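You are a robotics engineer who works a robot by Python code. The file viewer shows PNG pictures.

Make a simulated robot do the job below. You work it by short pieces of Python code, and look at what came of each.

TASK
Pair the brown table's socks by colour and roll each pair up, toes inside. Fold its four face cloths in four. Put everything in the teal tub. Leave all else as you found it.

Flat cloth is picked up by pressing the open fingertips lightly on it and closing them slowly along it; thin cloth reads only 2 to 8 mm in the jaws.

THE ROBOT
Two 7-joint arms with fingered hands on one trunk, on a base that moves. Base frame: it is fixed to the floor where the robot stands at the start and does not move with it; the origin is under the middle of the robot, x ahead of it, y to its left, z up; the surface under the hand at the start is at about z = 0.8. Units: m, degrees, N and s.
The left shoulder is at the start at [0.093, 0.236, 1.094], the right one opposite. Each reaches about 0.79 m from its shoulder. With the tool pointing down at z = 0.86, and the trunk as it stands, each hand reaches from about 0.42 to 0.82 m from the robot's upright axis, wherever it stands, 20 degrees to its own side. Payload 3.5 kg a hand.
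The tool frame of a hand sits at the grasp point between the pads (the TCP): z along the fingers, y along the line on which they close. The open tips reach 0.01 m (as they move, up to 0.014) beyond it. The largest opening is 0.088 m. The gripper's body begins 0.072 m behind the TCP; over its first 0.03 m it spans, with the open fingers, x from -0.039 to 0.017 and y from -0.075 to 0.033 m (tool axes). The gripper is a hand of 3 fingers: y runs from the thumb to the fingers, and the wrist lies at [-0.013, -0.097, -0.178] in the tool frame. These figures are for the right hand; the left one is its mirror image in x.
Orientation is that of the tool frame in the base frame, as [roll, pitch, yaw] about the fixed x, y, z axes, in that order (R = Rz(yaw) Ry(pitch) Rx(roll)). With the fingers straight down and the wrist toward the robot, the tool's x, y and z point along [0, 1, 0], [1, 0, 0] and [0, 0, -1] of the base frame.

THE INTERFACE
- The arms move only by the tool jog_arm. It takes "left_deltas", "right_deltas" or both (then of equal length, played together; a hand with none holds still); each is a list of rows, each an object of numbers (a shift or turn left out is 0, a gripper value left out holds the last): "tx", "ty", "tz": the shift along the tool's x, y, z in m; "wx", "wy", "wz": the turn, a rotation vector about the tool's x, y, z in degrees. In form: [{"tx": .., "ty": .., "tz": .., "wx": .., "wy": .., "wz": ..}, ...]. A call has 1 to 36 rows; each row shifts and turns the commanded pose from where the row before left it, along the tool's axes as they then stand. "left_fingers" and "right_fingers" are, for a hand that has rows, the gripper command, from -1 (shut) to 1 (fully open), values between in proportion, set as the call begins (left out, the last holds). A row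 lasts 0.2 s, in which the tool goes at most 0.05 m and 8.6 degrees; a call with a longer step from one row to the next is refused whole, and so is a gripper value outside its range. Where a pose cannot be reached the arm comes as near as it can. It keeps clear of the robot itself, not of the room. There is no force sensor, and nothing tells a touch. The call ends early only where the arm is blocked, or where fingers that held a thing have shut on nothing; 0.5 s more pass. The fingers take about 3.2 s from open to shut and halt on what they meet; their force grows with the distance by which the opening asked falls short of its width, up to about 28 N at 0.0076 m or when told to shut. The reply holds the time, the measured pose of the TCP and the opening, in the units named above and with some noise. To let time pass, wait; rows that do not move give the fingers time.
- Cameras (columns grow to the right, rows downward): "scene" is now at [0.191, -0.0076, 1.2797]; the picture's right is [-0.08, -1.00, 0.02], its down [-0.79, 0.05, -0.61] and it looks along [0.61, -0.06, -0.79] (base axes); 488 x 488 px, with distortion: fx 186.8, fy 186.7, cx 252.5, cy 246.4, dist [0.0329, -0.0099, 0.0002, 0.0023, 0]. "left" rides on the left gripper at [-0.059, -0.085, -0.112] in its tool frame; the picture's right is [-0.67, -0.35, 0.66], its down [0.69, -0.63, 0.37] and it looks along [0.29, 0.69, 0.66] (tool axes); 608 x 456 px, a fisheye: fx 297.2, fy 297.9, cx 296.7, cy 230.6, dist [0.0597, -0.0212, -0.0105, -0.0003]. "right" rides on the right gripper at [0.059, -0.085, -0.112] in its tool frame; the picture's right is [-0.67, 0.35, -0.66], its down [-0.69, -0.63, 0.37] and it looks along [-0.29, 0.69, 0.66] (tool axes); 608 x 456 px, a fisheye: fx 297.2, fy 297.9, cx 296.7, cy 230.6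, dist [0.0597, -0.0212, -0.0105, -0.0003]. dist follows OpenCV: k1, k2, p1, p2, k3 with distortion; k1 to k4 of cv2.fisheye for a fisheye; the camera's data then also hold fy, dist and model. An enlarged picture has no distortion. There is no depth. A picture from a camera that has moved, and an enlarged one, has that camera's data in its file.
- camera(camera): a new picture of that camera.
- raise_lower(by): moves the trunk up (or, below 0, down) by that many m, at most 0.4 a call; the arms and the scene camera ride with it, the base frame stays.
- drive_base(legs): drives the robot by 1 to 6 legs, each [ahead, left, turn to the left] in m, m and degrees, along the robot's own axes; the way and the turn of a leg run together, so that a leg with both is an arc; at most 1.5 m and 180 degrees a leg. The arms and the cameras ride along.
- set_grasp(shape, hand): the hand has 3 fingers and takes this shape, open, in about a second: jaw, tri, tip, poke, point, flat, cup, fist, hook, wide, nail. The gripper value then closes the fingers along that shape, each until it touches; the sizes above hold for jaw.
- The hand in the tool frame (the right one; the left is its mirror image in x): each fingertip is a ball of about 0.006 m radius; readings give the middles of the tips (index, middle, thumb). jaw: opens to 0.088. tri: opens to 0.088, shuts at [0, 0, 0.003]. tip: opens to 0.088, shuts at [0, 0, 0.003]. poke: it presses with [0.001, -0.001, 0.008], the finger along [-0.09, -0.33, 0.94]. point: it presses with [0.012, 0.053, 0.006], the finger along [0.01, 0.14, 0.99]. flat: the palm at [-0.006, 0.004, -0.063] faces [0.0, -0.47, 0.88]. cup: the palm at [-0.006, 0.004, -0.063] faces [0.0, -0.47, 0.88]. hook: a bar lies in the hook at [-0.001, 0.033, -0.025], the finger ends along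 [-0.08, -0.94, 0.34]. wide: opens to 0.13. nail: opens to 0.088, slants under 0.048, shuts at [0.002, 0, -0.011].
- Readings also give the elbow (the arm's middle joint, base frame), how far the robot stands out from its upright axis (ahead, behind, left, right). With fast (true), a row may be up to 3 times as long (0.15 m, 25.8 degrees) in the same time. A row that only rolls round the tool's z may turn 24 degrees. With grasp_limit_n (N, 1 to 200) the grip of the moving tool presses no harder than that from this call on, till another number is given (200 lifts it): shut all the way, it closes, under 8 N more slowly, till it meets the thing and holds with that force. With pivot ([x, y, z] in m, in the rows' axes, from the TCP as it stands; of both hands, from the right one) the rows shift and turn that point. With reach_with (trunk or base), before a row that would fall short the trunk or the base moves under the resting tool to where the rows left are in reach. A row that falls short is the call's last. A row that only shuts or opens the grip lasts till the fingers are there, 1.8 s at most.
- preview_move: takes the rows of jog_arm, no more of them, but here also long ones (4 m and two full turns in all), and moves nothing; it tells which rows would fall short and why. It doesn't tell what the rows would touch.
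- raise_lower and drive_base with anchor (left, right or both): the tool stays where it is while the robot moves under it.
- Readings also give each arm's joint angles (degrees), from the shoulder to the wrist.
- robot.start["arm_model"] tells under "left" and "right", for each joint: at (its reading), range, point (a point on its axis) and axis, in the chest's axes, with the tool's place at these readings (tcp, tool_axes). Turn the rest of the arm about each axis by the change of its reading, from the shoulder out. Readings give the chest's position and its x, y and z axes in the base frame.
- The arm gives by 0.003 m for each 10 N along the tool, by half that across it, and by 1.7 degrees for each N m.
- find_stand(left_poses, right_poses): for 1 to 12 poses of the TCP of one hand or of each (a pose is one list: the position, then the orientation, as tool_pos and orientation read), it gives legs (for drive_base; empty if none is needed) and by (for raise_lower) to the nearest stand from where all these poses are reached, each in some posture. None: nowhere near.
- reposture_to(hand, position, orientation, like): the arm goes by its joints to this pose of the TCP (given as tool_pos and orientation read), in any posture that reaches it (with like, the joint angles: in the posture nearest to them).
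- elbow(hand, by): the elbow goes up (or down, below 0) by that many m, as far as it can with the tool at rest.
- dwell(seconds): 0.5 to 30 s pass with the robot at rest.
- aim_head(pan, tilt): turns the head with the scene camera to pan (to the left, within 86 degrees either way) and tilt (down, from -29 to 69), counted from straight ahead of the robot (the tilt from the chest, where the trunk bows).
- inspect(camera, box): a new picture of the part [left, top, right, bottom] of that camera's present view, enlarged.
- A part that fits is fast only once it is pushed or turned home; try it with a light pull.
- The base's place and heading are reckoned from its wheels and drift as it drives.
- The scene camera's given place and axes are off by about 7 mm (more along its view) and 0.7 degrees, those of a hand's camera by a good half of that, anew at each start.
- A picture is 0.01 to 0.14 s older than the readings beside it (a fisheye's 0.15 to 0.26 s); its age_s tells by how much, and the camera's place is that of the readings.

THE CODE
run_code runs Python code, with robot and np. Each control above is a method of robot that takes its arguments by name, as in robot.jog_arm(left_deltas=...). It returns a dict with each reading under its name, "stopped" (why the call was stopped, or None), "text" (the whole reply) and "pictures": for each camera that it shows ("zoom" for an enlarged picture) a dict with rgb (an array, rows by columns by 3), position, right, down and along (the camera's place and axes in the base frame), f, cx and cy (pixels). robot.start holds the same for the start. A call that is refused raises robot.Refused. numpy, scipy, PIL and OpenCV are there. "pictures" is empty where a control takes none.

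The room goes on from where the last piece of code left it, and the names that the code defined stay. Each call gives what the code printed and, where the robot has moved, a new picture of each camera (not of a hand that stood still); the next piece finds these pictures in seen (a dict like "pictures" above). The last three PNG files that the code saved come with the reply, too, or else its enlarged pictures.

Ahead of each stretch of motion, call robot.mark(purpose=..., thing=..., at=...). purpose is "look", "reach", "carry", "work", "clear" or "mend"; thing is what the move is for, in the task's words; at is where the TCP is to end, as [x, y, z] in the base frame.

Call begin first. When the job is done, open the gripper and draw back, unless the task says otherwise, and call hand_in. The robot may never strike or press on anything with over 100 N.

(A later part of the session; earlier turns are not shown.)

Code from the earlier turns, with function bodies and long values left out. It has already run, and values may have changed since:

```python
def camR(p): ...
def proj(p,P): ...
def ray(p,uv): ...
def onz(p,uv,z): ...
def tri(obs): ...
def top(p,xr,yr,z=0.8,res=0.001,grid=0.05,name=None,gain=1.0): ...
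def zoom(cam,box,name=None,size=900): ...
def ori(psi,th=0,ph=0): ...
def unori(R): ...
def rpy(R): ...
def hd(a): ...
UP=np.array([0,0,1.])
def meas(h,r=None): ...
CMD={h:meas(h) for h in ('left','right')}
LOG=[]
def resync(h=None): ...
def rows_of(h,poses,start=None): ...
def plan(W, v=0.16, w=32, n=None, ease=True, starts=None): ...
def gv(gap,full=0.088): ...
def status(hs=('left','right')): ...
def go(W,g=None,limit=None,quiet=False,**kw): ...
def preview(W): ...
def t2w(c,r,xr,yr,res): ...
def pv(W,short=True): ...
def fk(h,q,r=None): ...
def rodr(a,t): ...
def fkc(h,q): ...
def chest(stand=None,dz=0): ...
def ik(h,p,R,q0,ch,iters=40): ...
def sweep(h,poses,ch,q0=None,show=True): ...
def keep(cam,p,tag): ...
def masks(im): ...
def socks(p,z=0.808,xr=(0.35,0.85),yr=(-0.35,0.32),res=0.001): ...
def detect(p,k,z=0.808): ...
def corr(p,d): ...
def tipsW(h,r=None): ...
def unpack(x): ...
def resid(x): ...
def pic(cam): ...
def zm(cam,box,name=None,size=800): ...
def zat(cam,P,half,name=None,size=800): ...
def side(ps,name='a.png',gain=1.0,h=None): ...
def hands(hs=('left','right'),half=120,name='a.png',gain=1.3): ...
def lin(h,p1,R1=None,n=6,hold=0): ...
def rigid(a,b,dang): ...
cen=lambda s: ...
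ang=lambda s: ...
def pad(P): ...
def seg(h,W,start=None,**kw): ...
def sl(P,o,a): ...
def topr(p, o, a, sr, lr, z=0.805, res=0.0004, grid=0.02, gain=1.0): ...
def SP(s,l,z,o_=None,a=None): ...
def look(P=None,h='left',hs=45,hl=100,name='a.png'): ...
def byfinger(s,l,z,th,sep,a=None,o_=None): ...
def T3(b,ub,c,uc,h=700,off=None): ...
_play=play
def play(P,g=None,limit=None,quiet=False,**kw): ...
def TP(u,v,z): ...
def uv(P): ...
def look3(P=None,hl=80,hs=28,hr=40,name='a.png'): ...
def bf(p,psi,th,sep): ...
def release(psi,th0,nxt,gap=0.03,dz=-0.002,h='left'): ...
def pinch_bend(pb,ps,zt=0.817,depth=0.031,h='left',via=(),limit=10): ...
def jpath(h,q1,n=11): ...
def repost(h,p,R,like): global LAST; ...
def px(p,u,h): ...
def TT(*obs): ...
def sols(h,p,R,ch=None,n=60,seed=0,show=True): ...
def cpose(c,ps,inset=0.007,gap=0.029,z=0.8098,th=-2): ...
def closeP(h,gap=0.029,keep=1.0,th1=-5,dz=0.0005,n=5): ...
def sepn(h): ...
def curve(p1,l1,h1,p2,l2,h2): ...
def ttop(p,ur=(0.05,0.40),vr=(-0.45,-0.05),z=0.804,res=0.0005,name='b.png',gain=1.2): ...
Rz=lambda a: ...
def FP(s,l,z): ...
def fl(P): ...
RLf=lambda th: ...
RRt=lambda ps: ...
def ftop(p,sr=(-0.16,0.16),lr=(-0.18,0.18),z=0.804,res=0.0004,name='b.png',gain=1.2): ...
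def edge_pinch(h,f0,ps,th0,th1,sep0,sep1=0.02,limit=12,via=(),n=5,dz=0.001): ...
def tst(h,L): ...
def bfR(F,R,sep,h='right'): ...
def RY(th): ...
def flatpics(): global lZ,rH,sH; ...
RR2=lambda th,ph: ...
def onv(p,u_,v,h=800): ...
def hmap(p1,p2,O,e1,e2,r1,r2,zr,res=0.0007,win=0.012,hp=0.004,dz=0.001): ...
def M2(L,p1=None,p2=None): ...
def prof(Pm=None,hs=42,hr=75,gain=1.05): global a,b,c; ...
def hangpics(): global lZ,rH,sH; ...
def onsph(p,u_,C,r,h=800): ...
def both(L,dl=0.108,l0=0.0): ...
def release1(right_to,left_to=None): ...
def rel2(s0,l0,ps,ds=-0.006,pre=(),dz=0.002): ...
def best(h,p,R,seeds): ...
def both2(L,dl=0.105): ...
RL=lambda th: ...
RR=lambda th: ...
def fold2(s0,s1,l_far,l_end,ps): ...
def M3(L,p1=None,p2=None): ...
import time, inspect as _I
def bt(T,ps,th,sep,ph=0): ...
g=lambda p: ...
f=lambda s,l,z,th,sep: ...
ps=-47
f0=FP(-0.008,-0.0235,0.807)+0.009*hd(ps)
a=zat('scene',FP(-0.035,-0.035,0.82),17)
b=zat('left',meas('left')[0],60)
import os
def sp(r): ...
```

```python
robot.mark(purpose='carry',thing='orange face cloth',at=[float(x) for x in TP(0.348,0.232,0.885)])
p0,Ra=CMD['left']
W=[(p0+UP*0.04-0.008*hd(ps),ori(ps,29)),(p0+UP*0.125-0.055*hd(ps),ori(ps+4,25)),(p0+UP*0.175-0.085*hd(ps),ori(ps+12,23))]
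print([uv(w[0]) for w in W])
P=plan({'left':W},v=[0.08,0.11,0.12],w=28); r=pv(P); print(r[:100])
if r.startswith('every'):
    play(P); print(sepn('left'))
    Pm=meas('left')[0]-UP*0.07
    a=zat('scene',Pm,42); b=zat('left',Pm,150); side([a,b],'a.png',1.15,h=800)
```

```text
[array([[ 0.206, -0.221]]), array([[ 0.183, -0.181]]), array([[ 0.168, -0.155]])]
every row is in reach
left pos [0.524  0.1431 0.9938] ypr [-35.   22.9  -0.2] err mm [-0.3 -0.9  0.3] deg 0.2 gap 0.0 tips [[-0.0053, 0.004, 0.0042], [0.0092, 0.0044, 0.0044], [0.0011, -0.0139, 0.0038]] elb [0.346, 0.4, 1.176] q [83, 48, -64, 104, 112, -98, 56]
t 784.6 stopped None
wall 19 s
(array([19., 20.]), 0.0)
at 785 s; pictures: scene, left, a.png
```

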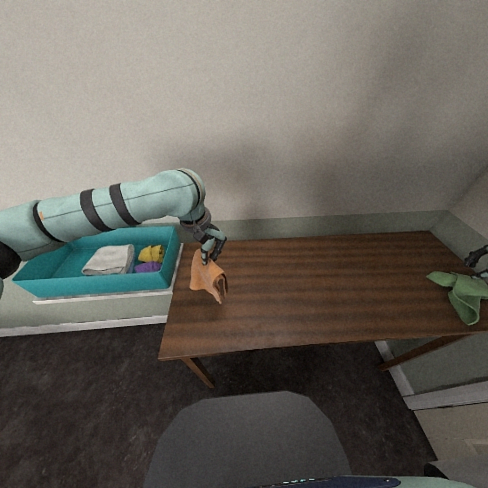

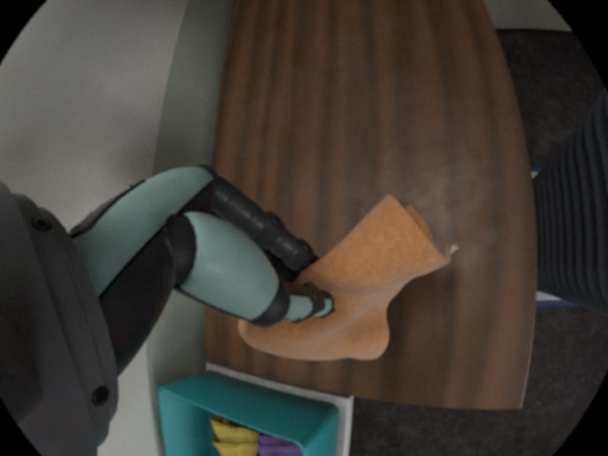

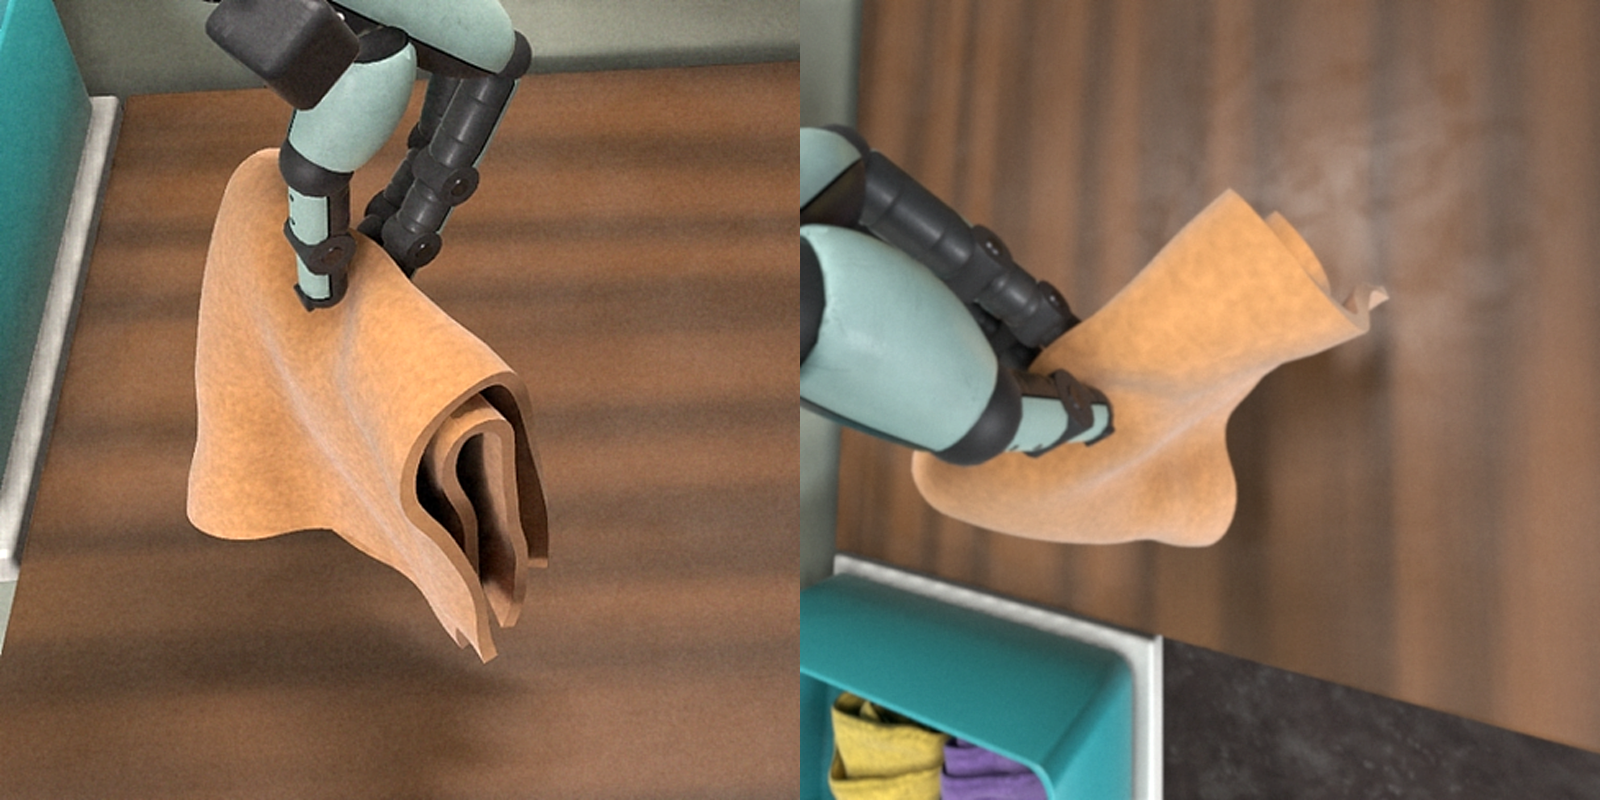

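```python
a=zat('scene',TP(0.32,0.22,0.85),90); side([a],'a.png',1.15,h=900)
ttop(a,z=0.855,name='b.png');
```

```text
at 789 s; pictures: a.png, b.png
```

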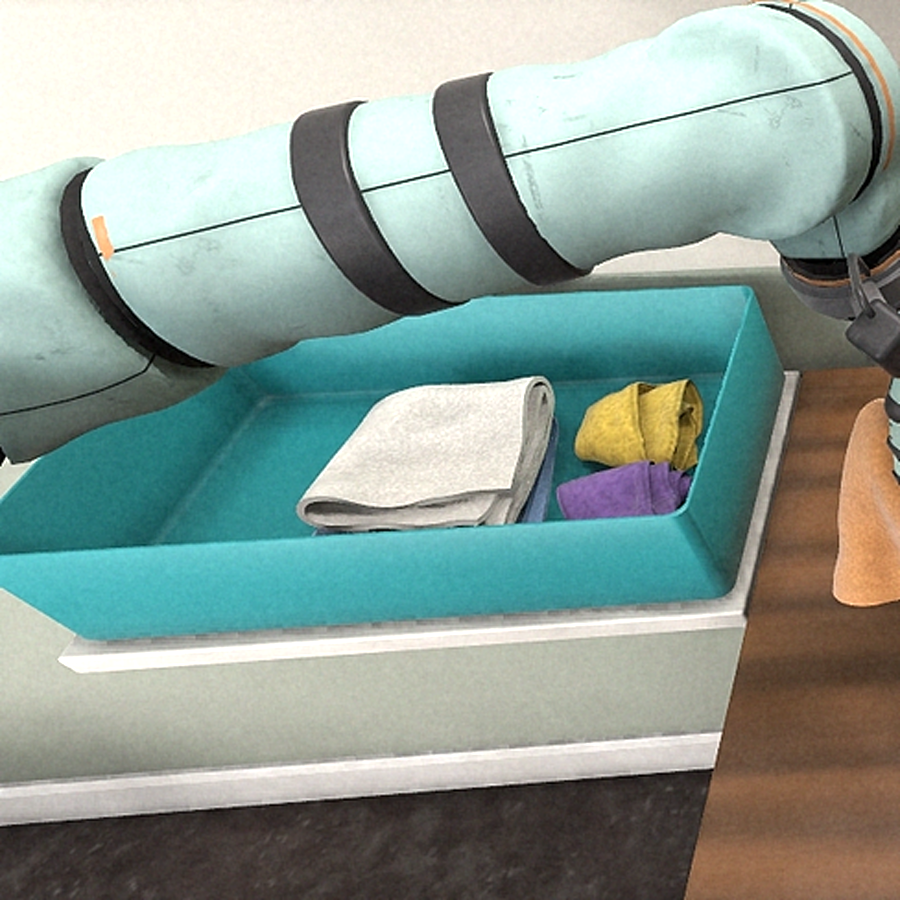

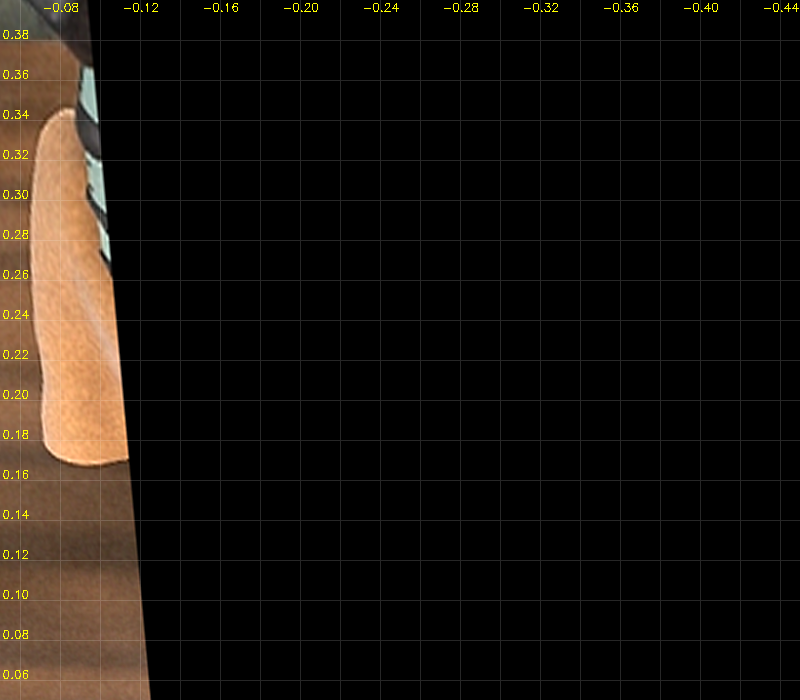

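```python
for nm,u,z in [('floor far-left',(270,400),0.812),('floor left',(160,542),0.812),('floor far',(600,378),0.812),('white near-left',(300,508),0.852),('white near-right',(512,492),0.85),('white far-right',(545,378),0.866),('white far-left',(400,390),0.86),('rim near right',(685,513),0.904),('rim far right',(750,287),0.904),('rim near',(20,553),0.904),('blue left',(315,534),0.82)]:
    print(nm,uv(onz(a,px(a,[u],900),z)))
for i in range(195,202):
    r=LOG[i]; p,R=meas('left',r); print(i,round(r['clock']),uv(p),p[2].round(3),unori(R).round(0),sp(r),np.round(r['left_joint angles']))
```

```text
floor far-left [[0.422 0.416]]
floor left [[0.285 0.418]]
floor far [[0.427 0.161]]
white near-left [[0.276 0.296]]
white near-right [[0.28 0.16]]
white far-right [[0.375 0.163]]
white far-left [[0.376 0.27 ]]
rim near right [[0.211 0.01 ]]
rim far right [[0.423 0.012]]
rim near [[0.213 0.387]]
blue left [[0.278 0.306]]
195 643 [[ 0.167 -0.216]] 0.818 [-48.  31.   0.] [19.5 20.1] [ 80.  26. -85.  80. 100. -79.  34.]
196 649 [[0.274 0.233]] 0.984 [16. 24.  0.] [19.1 18.4] [ 81.  75. -78.  63. 123. -84.  32.]
197 653 [[0.311 0.231]] 0.932 [29. 26.  0.] [19.1 18.4] [ 79.  61. -79.  42. 121. -83.  37.]
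198 656 [[0.348 0.231]] 0.863 [29. 13. -0.] [19.7 19.8] [ 73.  56. -83.  39. 111. -57.  31.]
199 658 [[0.355 0.232]] 0.863 [31.  7. -0.] [60.  60.2] [ 73.  60. -86.  48. 101. -48.  41.]
200 661 [[0.31 0.19]] 1.0 [26.  3. -0.] [60.  60.2] [ 86.  81. -87.  84.  95. -59.  60.]
201 663 [[0.309 0.191]] 0.999 [26.  3. -0.] [60.  60.2] [ 86.  81. -87.  84.  95. -59.  60.]
at 789 s; pictures: none, as the robot has not moved
```

```python
W=[(TP(0.215,-0.085,1.058),ori(-18,22)),(TP(0.268,0.10,1.075),ori(6,23)),(TP(0.283,0.215,1.06),ori(20,24)),(TP(0.279,0.230,1.012),ori(25,24))]
P=plan({'left':W},v=[0.13,0.15,0.12,0.07],w=28); r=pv(P); print(r[:100])
for q,e,pts in sweep('left',W,chest(),show=False): print(e.round(3),uv(pts[5]),uv(pts[3]),pts[3][2].round(2))
if r.startswith('every'):
    play(P); print(sepn('left'))
```

```text
every row is in reach
0.0 [[ 0.202 -0.062]] [[0.03  0.166]] 1.23
0.0 [[0.25  0.115]] [[-0.014  0.219]] 1.23
0.0 [[0.265 0.226]] [[-0.017  0.225]] 1.21
0.0 [[0.26  0.239]] [[-0.025  0.233]] 1.18
left pos [0.5454 0.5443 1.0107] ypr [24.9 23.9 -0.3] err mm [-0.7  0.4 -1.3] deg 0.3 gap 0.0 tips [[-0.0055, 0.002, 0.003], [0.0092, 0.0044, 0.0044], [0.0055, -0.0142, 0.0026]] elb [0.242, 0.484, 1.2] q [75, 73, -61, 62, 116, -96, 47]
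t 793.1 stopped None
wall 30 s
(array([19.6, 19. ]), 0.0)
at 793 s; pictures: scene, left
```

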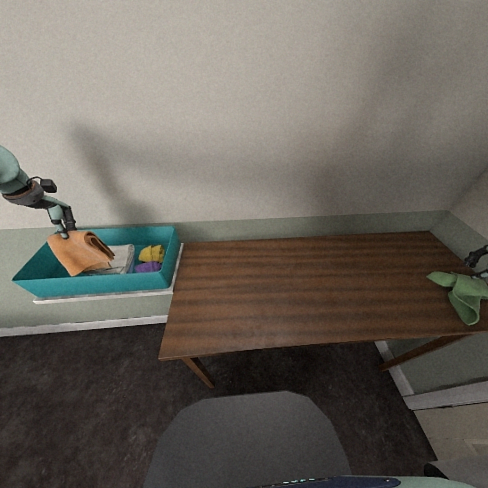

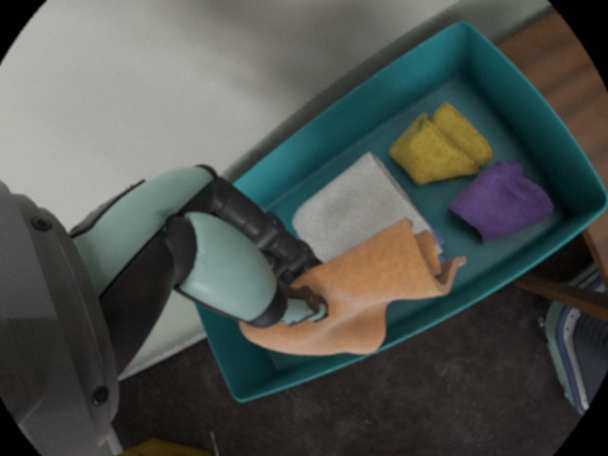

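```python
Pm=meas('left')[0]-UP*0.09
a=zat('scene',Pm,50); b=zat('left',Pm,170); side([a,b],'a.png',1.15,h=800)
```

```text
at 794 s; pictures: a.png
```

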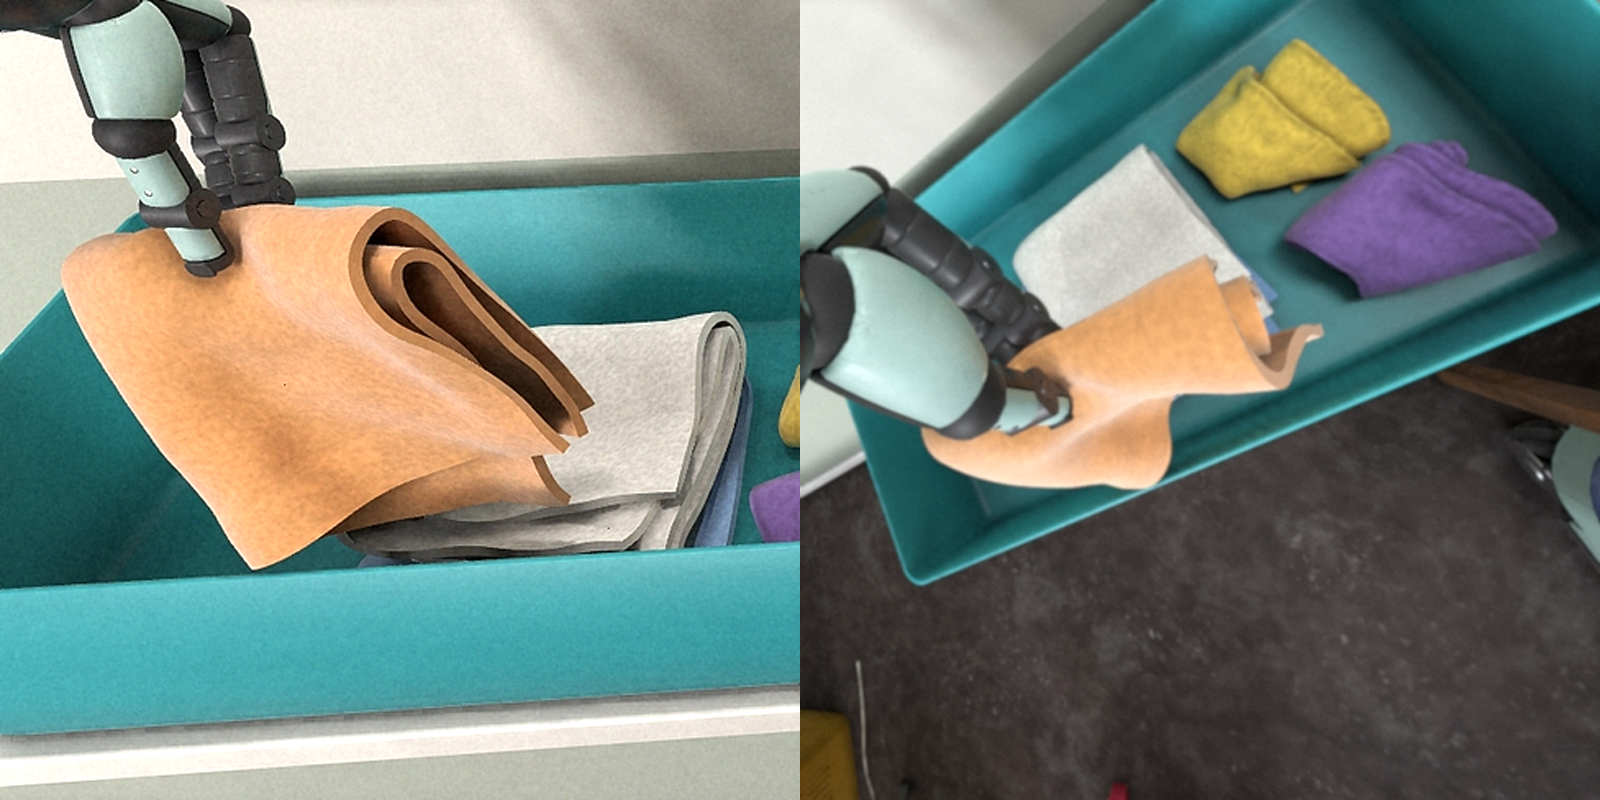

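```python
M2([('c1',(567,450),(521,330)),('tube end top',(255,568),(355,485)),('spine side',(390,207),(410,258)),('centre',(65,270),(125,435)),('white far-right',(735,313),(345,146))])
print(uv(onz(a,px(a,[(570,500),(585,434),(594,405)],800),0.885)))
print(uv(tipsW('left')),tipsW('left')[:,2])
```

```text
c1 [[0.245 0.155]] 0.925 0.0005
tube end top [[0.212 0.255]] 0.909 0.0028
spine side [[0.275 0.174]] 1.024 0.0009
centre [[0.275 0.294]] 1.001 0.0012
white far-right [[0.385 0.171]] 0.855 0.0019
[[0.254 0.177]
 [0.289 0.185]
 [0.305 0.187]]
[[0.28  0.225]
 [0.279 0.24 ]
 [0.264 0.233]] [1.0071758  1.00484657 1.01404711]
at 794 s; pictures: none, as the robot has not moved
```

```python
pc=tipsW('left').mean(0)
for nm,u,r in [('c2',(570,500),0.135),('c3',(585,434),0.112),('c4',(594,405),0.11)]:
    d=ray(a,px(a,[u],800))[0]; o=np.array(a['position']); t=np.linspace(0.3,0.8,501); X=o+t[:,None]*d; dist=np.linalg.norm(X-pc,axis=1)
    k=np.where(np.diff(np.sign(dist-r)))[0]; print(nm,dist.min().round(3),[(uv(X[i]).tolist(),X[i,2].round(3)) for i in k])
b2=zat('left',TP(0.25,0.16,0.93),45); side([b2],'a.png',1.15,h=700)
```

```text
c2 0.132 [([[0.217, 0.14]], np.float64(0.929)), ([[0.248, 0.171]], np.float64(0.892))]
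c3 0.119 []
c4 0.116 []
at 794 s; pictures: a.png
```

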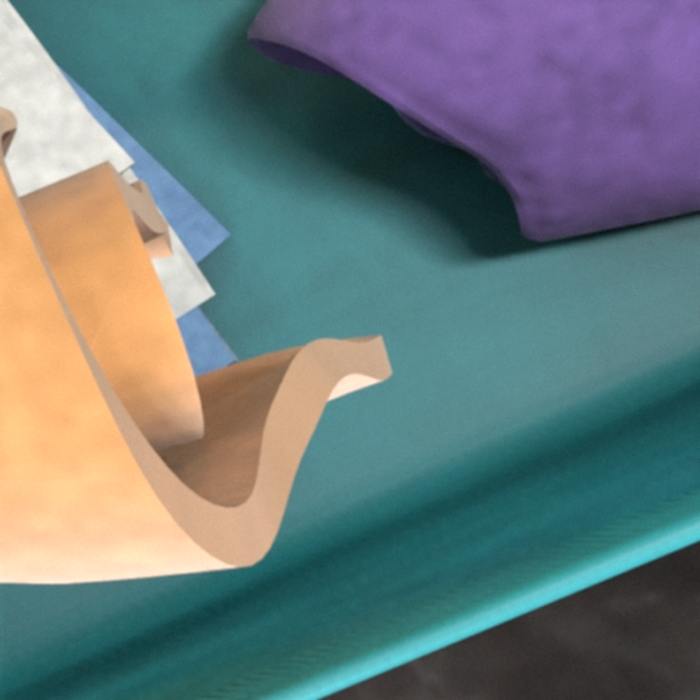

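```python
W=[(TP(0.294,0.232,1.008),ori(24,24,4)),(TP(0.292,0.233,0.985),ori(23,24,8)),(TP(0.294,0.233,0.966),ori(23,25,8)),(TP(0.314,0.233,0.953),ori(23,25,8))]
P=plan({'left':W},v=0.045,w=20); r=pv(P); print(r[:100])
if r.startswith('every'):
    play(P); print(sepn('left'))
    Pm=TP(0.29,0.22,0.90)
    a=zat('scene',Pm,45); b=zat('left',Pm,170); side([a,b],'a.png',1.15,h=800)
```

```text
every row is in reach
left pos [0.5787 0.5551 0.9525] ypr [23.  24.7  7.9] err mm [-0.8  0.4 -0.5] deg 0.3 gap 0.0 tips [[-0.0055, 0.002, 0.003], [0.0092, 0.0044, 0.0044], [0.0055, -0.0142, 0.0026]] elb [0.294, 0.4511, 1.1691] q [75, 60, -62, 45, 106, -92, 35]
t 796.5 stopped None
wall 26 s
(array([19.6, 19. ]), 0.0)
at 797 s; pictures: scene, left, a.png
```

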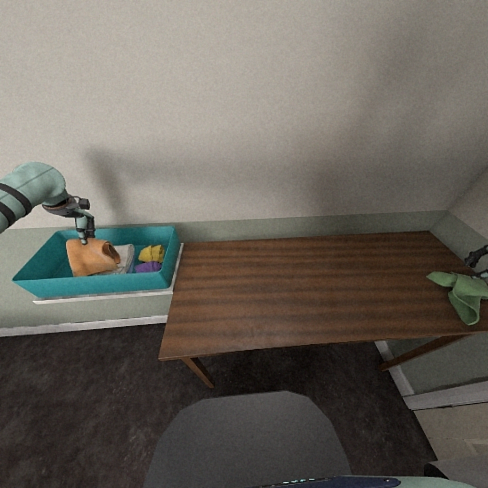

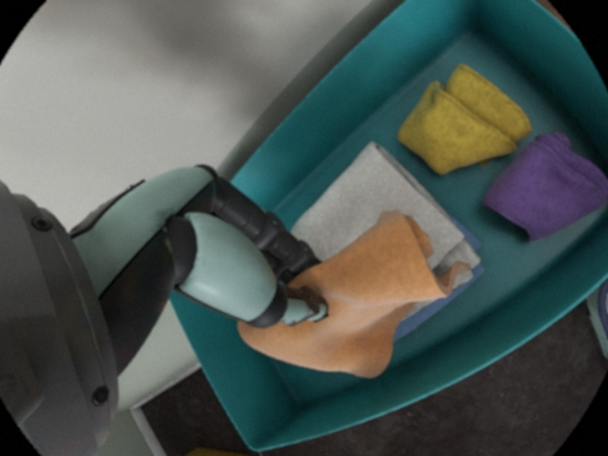

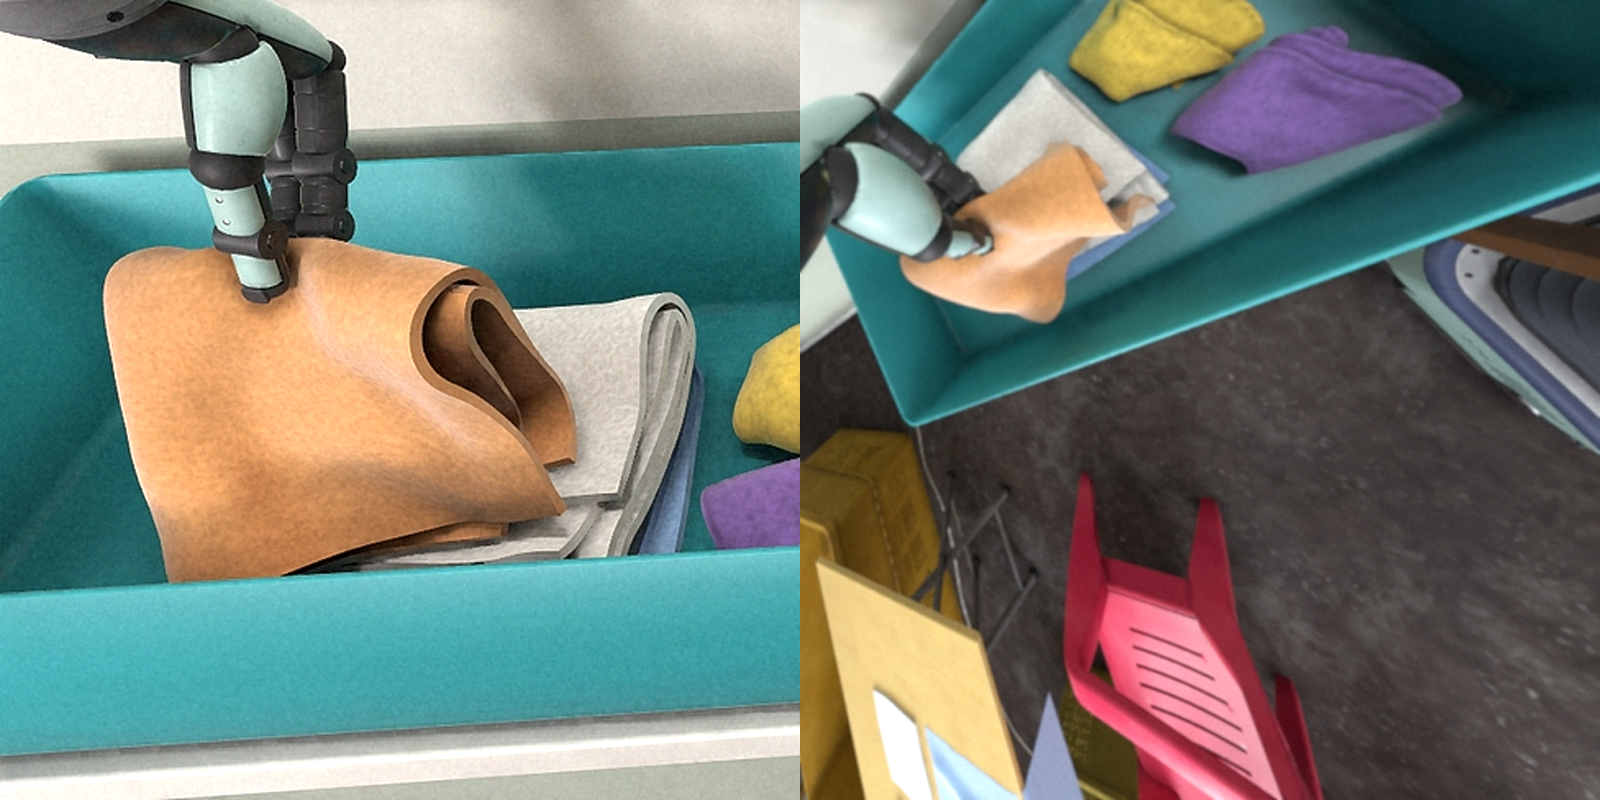

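```python
b=zat('left',TP(0.30,0.19,0.87),75); a=zat('scene',TP(0.30,0.2,0.89),28); side([a,b],'a.png',1.15,h=800)
```

```text
at 797 s; pictures: a.png
```

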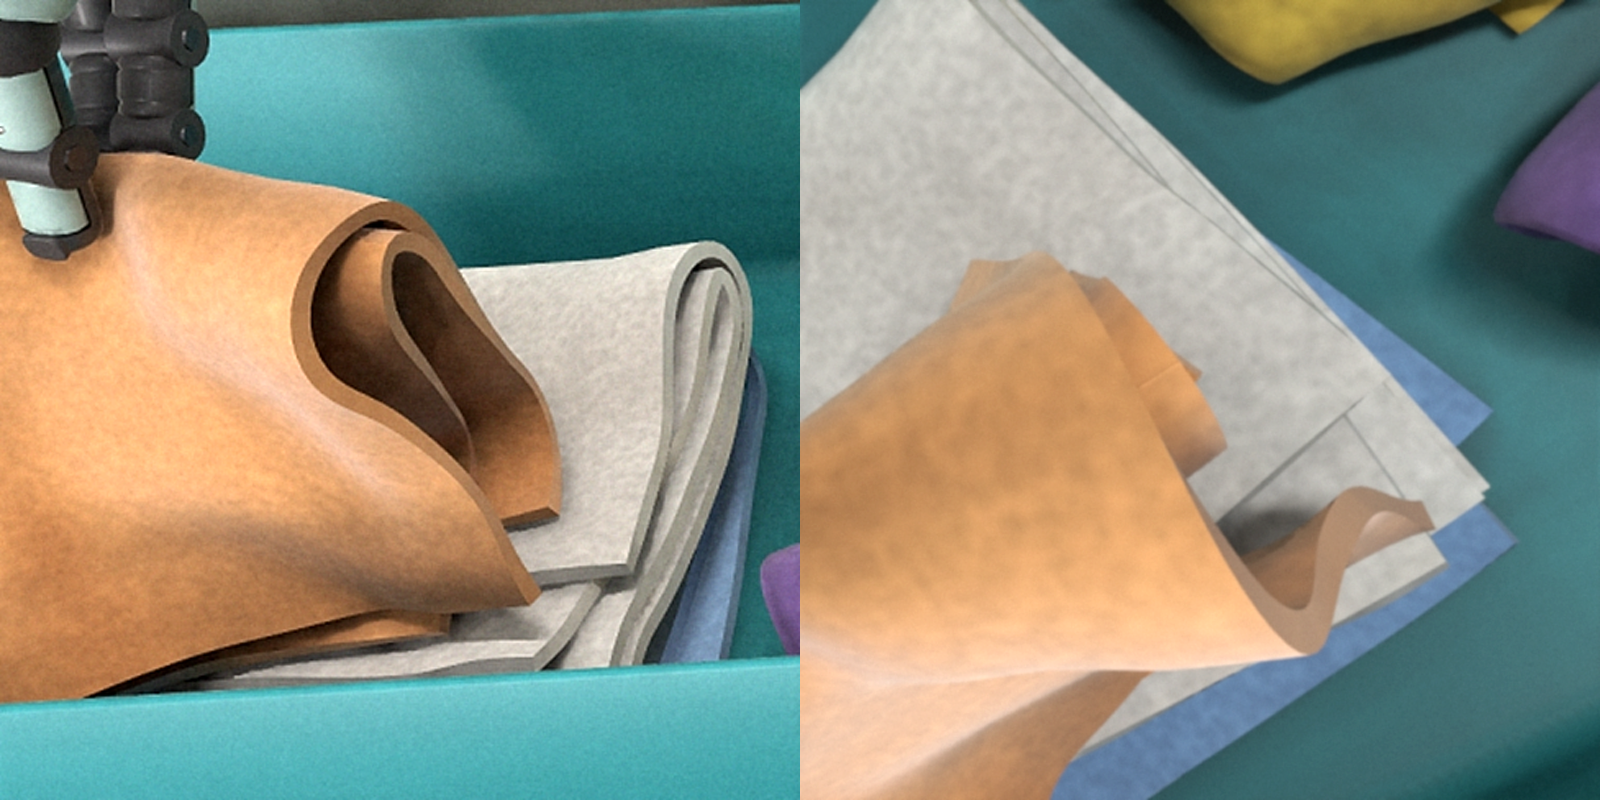

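```python
M2([('c1',(535,600),(632,528)),('c3?',(558,516),(400,378)),('white top corner',(628,568),(590,380)),('spine side',(385,200),(245,255))])
print(uv(onz(a,px(a,[(558,520),(450,634)],800),0.846)))
for nm,P in [('c3',onz(a,px(a,[(558,520)],800),0.846)[0]),('c2',onz(a,px(a,[(450,634)],800),0.843)[0])]: print(nm,(proj(b,P)*800/b['rgb'].shape[0]).round(0))
print(uv(onz(b,px(b,[(170,262)],800),0.9)),uv(onz(b,px(b,[(170,262)],800),0.85)))
for z in (0.85,0.87,0.89,0.91): print(z,(proj(a,onz(b,px(b,[(170,262)],800),z)[0])*800/a['rgb'].shape[0]).round(0))
```

```text
c1 [[0.263 0.172]] 0.862 0.0008
c3? [[0.299 0.185]] 0.851 0.0005
white top corner [[0.283 0.164]] 0.849 0.0004
spine side [[0.313 0.179]] 0.948 0.0014
[[0.302 0.188]
 [0.268 0.2  ]]
c3 [[377. 370.]]
c2 [[426. 569.]]
[[0.327 0.193]] [[0.338 0.203]]
0.85 [[542. 404.]]
0.87 [[511. 363.]]
0.89 [[479. 320.]]
0.91 [[445. 274.]]
at 797 s; pictures: none, as the robot has not moved
```

```python
b=zat('left',TP(0.325,0.198,0.86),38); a=zat('scene',TP(0.32,0.195,0.87),15); side([a,b],'a.png',1.2,h=800)
```

```text
at 797 s; pictures: a.png
```

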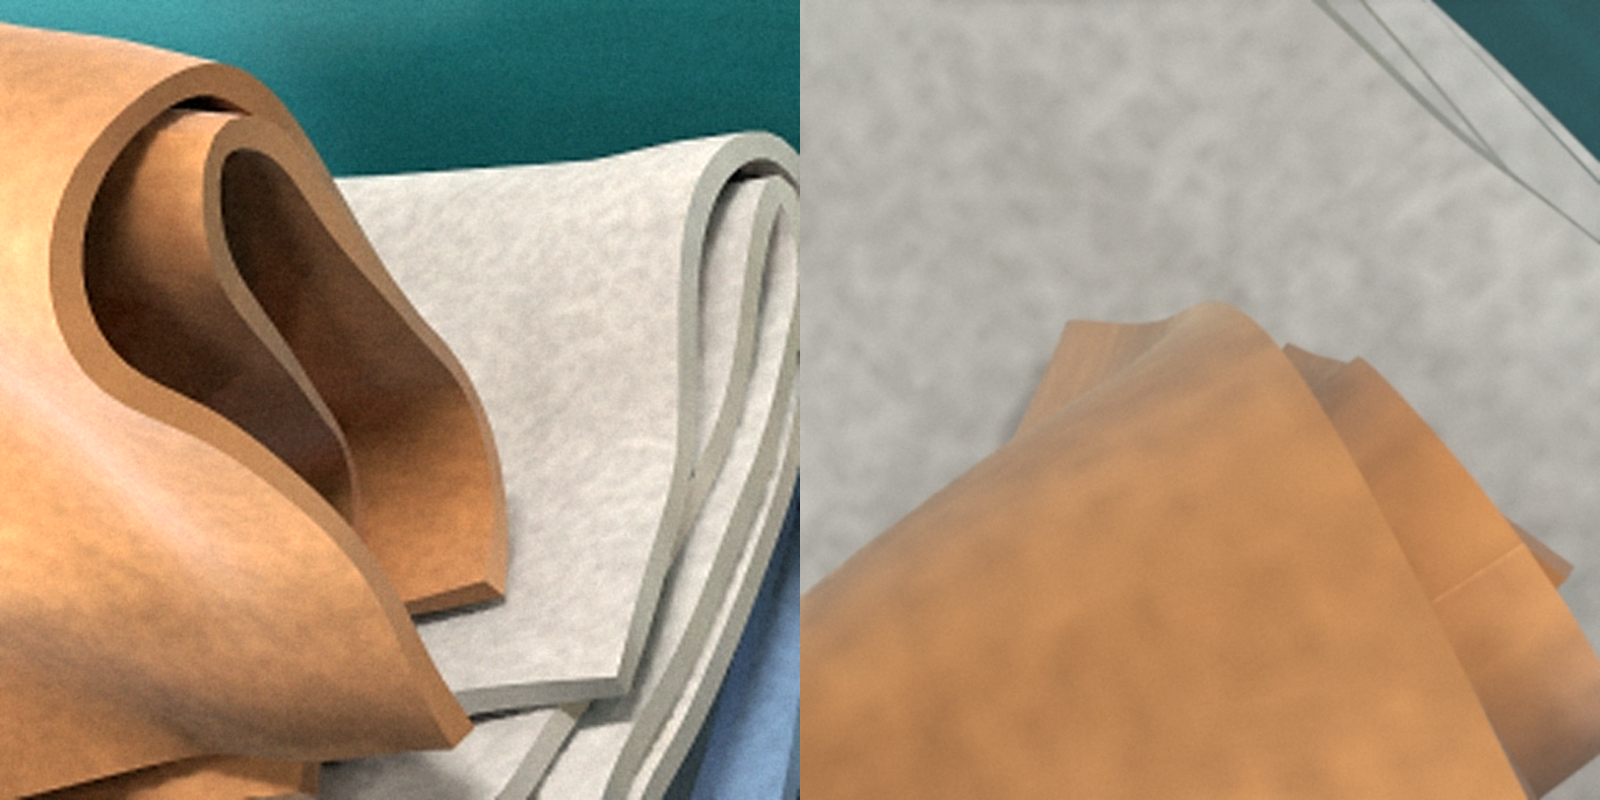

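```python
R_=lambda t:ori(23,t,8)
W=[(TP(0.306,0.232,0.968),R_(26)),(TP(0.272,0.231,0.972),R_(27)),(TP(0.265,0.230,0.955),R_(28)),(TP(0.290,0.230,0.945),R_(28)),(TP(0.318,0.230,0.938),R_(27))]
P=plan({'left':W},v=0.05,w=20); r=pv(P); print(r[:100])
if r.startswith('every'):
    play(P); print(sepn('left'))
    b=zat('left',TP(0.30,0.19,0.87),85); a=zat('scene',TP(0.30,0.21,0.89),32); side([a,b],'a.png',1.15,h=800)
```

```text
every row is in reach
left pos [0.5834 0.5532 0.9373] ypr [23.  27.2  7.8] err mm [-0.7  0.6 -0.7] deg 0.3 gap 0.0 tips [[-0.0055, 0.002, 0.003], [0.0092, 0.0044, 0.0044], [0.0055, -0.0142, 0.0026]] elb [0.315, 0.433, 1.16] q [76, 54, -62, 36, 105, -93, 31]
t 800.1 stopped None
wall 34 s
(array([19.6, 19. ]), 0.0)
at 800 s; pictures: scene, left, a.png
```

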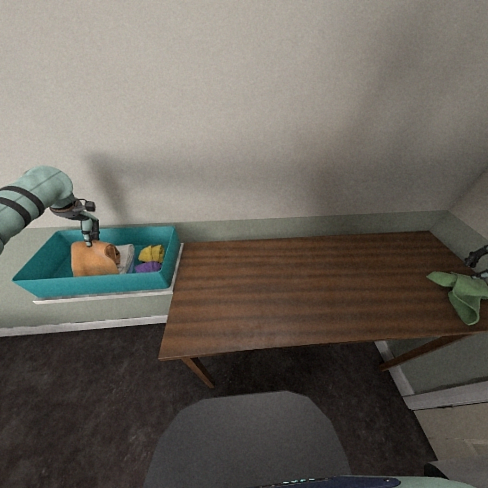

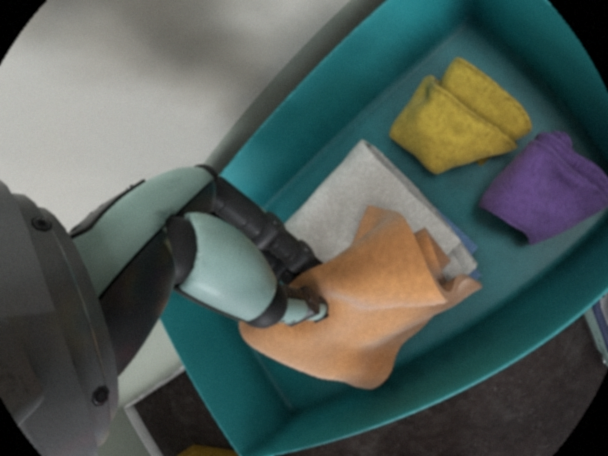

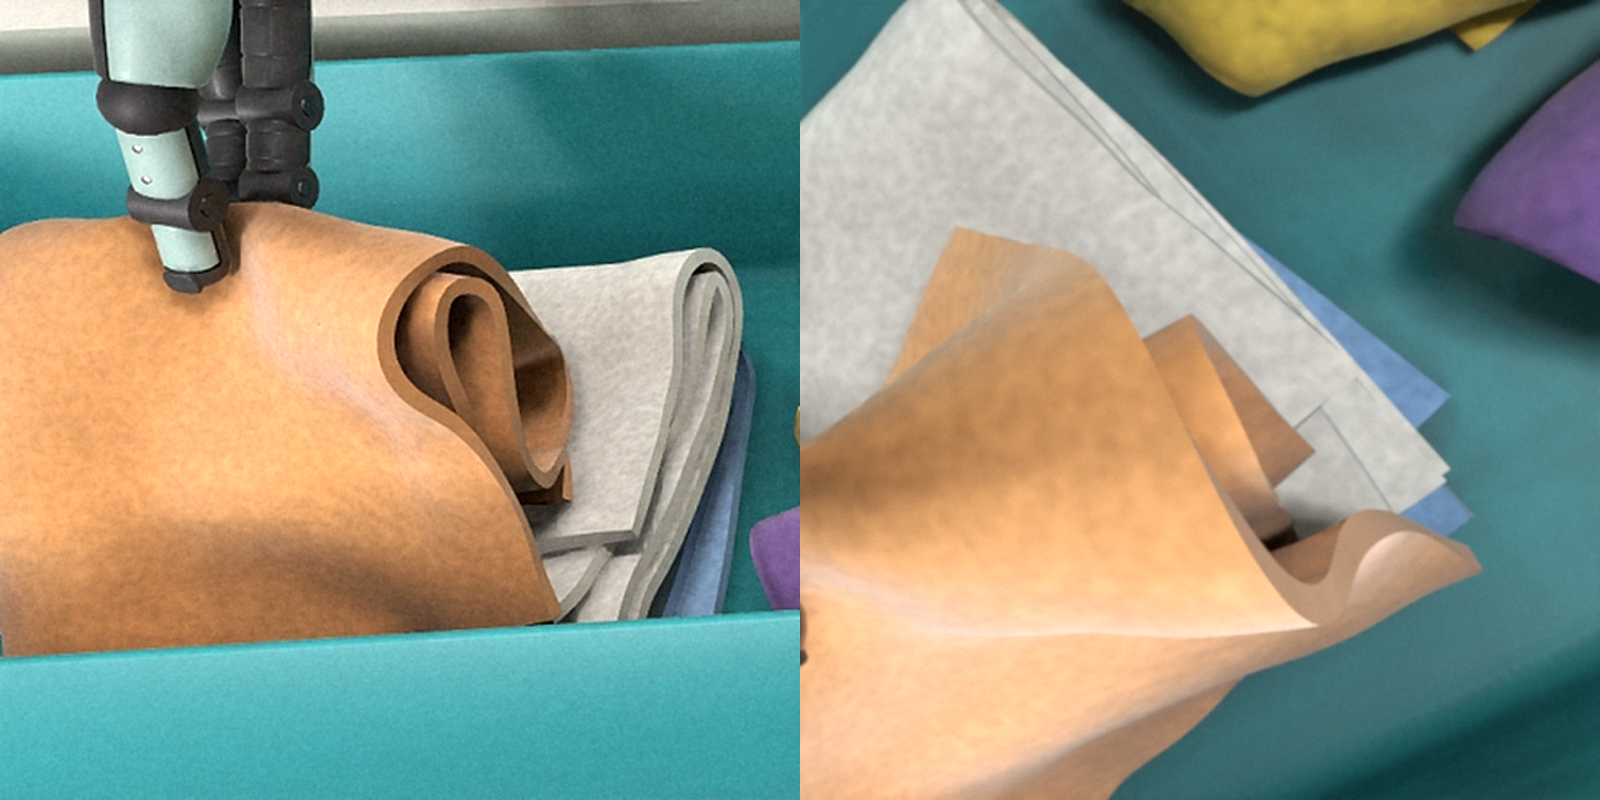

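```python
robot.mark(purpose='mend',thing='orange face cloth',at=[float(x) for x in TP(0.285,0.23,0.93)])
R_=lambda t,p=23,f=6:ori(p,t,f)
W=[(TP(0.305,0.231,0.99),R_(26)),(TP(0.275,0.231,1.05),R_(25)),(TP(0.205,0.231,1.058),R_(25)),(TP(0.162,0.231,1.02),R_(26)),(TP(0.165,0.231,0.972),R_(28)),(TP(0.225,0.231,0.95),R_(30)),(TP(0.28,0.231,0.932),R_(30))]
P=plan({'left':W},v=[0.09,0.11,0.11,0.11,0.09,0.08,0.07],w=20); r=pv(P); print(r[:100],len(P['left']))
if r.startswith('every'):
    play(P); print(sepn('left'))
    b=zat('left',TP(0.25,0.2,0.9),120); a=zat('scene',TP(0.25,0.21,0.9),45); side([a,b],'a.png',1.15,h=800)
```

```text
every row is in reach 24
left pos [0.5458 0.545  0.9309] ypr [23.  30.2  5.7] err mm [-1.1 -0.1 -1.1] deg 0.4 gap 0.0 tips [[-0.0055, 0.002, 0.003], [0.0092, 0.0044, 0.0044], [0.0055, -0.0142, 0.0026]] elb [0.275, 0.464, 1.161] q [71, 63, -62, 51, 110, -95, 39]
t 805.5 stopped None
wall 42 s
(array([19.6, 19. ]), 0.0)
at 806 s; pictures: scene, left, a.png
```

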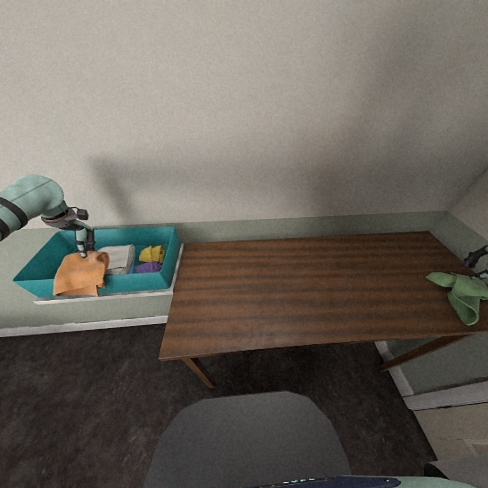

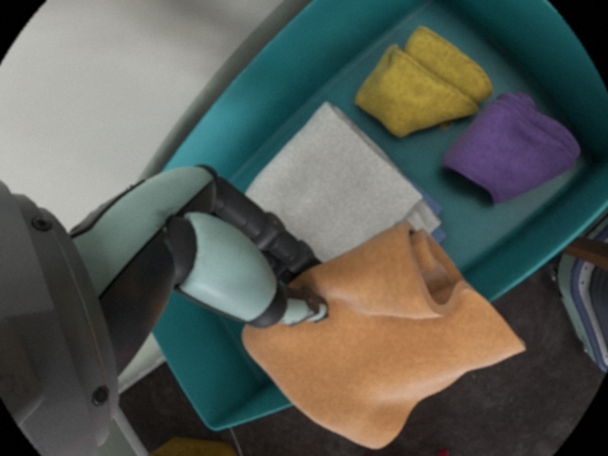

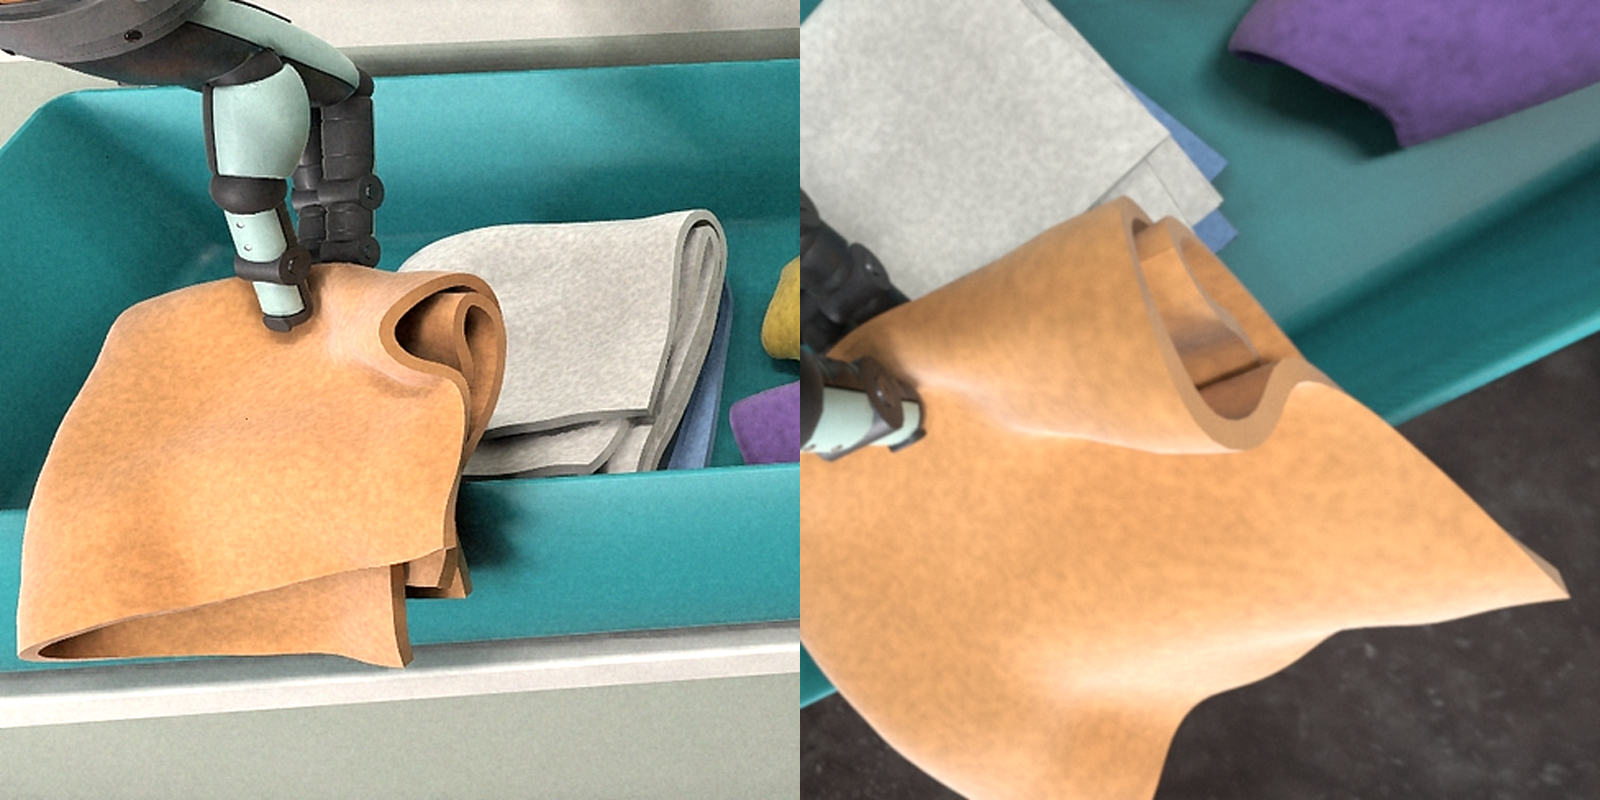

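```python
robot.mark(purpose='carry',thing='orange face cloth',at=[float(x) for x in TP(0.356,0.226,0.888)])
W=[(TP(0.31,0.229,0.916),ori(22,27,6)),(TP(0.338,0.227,0.902),ori(21,20,5)),(TP(0.356,0.226,0.889),ori(21,13,4))]
P=plan({'left':W},v=0.055,w=20); r=pv(P); print(r[:100],len(P['left']))
if r.startswith('every'):
    play(P); print(sepn('left'))
    b=zat('left',TP(0.29,0.2,0.87),150); a=zat('scene',TP(0.30,0.22,0.88),42); side([a,b],'a.png',1.15,h=800)
```

```text
every row is in reach 9
left pos [0.6213 0.5579 0.8886] ypr [20.9 13.1  4. ] err mm [-0.7  0.6 -0.4] deg 0.1 gap 0.0 tips [[-0.0055, 0.0028, 0.0045], [0.0099, 0.0064, 0.0052], [0.0064, -0.0122, 0.0034]] elb [0.3029, 0.437, 1.131] q [69, 54, -60, 39, 96, -68, 25]
t 808.1 stopped None
wall 25 s
(array([19.2, 19. ]), 0.0)
at 809 s; pictures: scene, left, a.png
```

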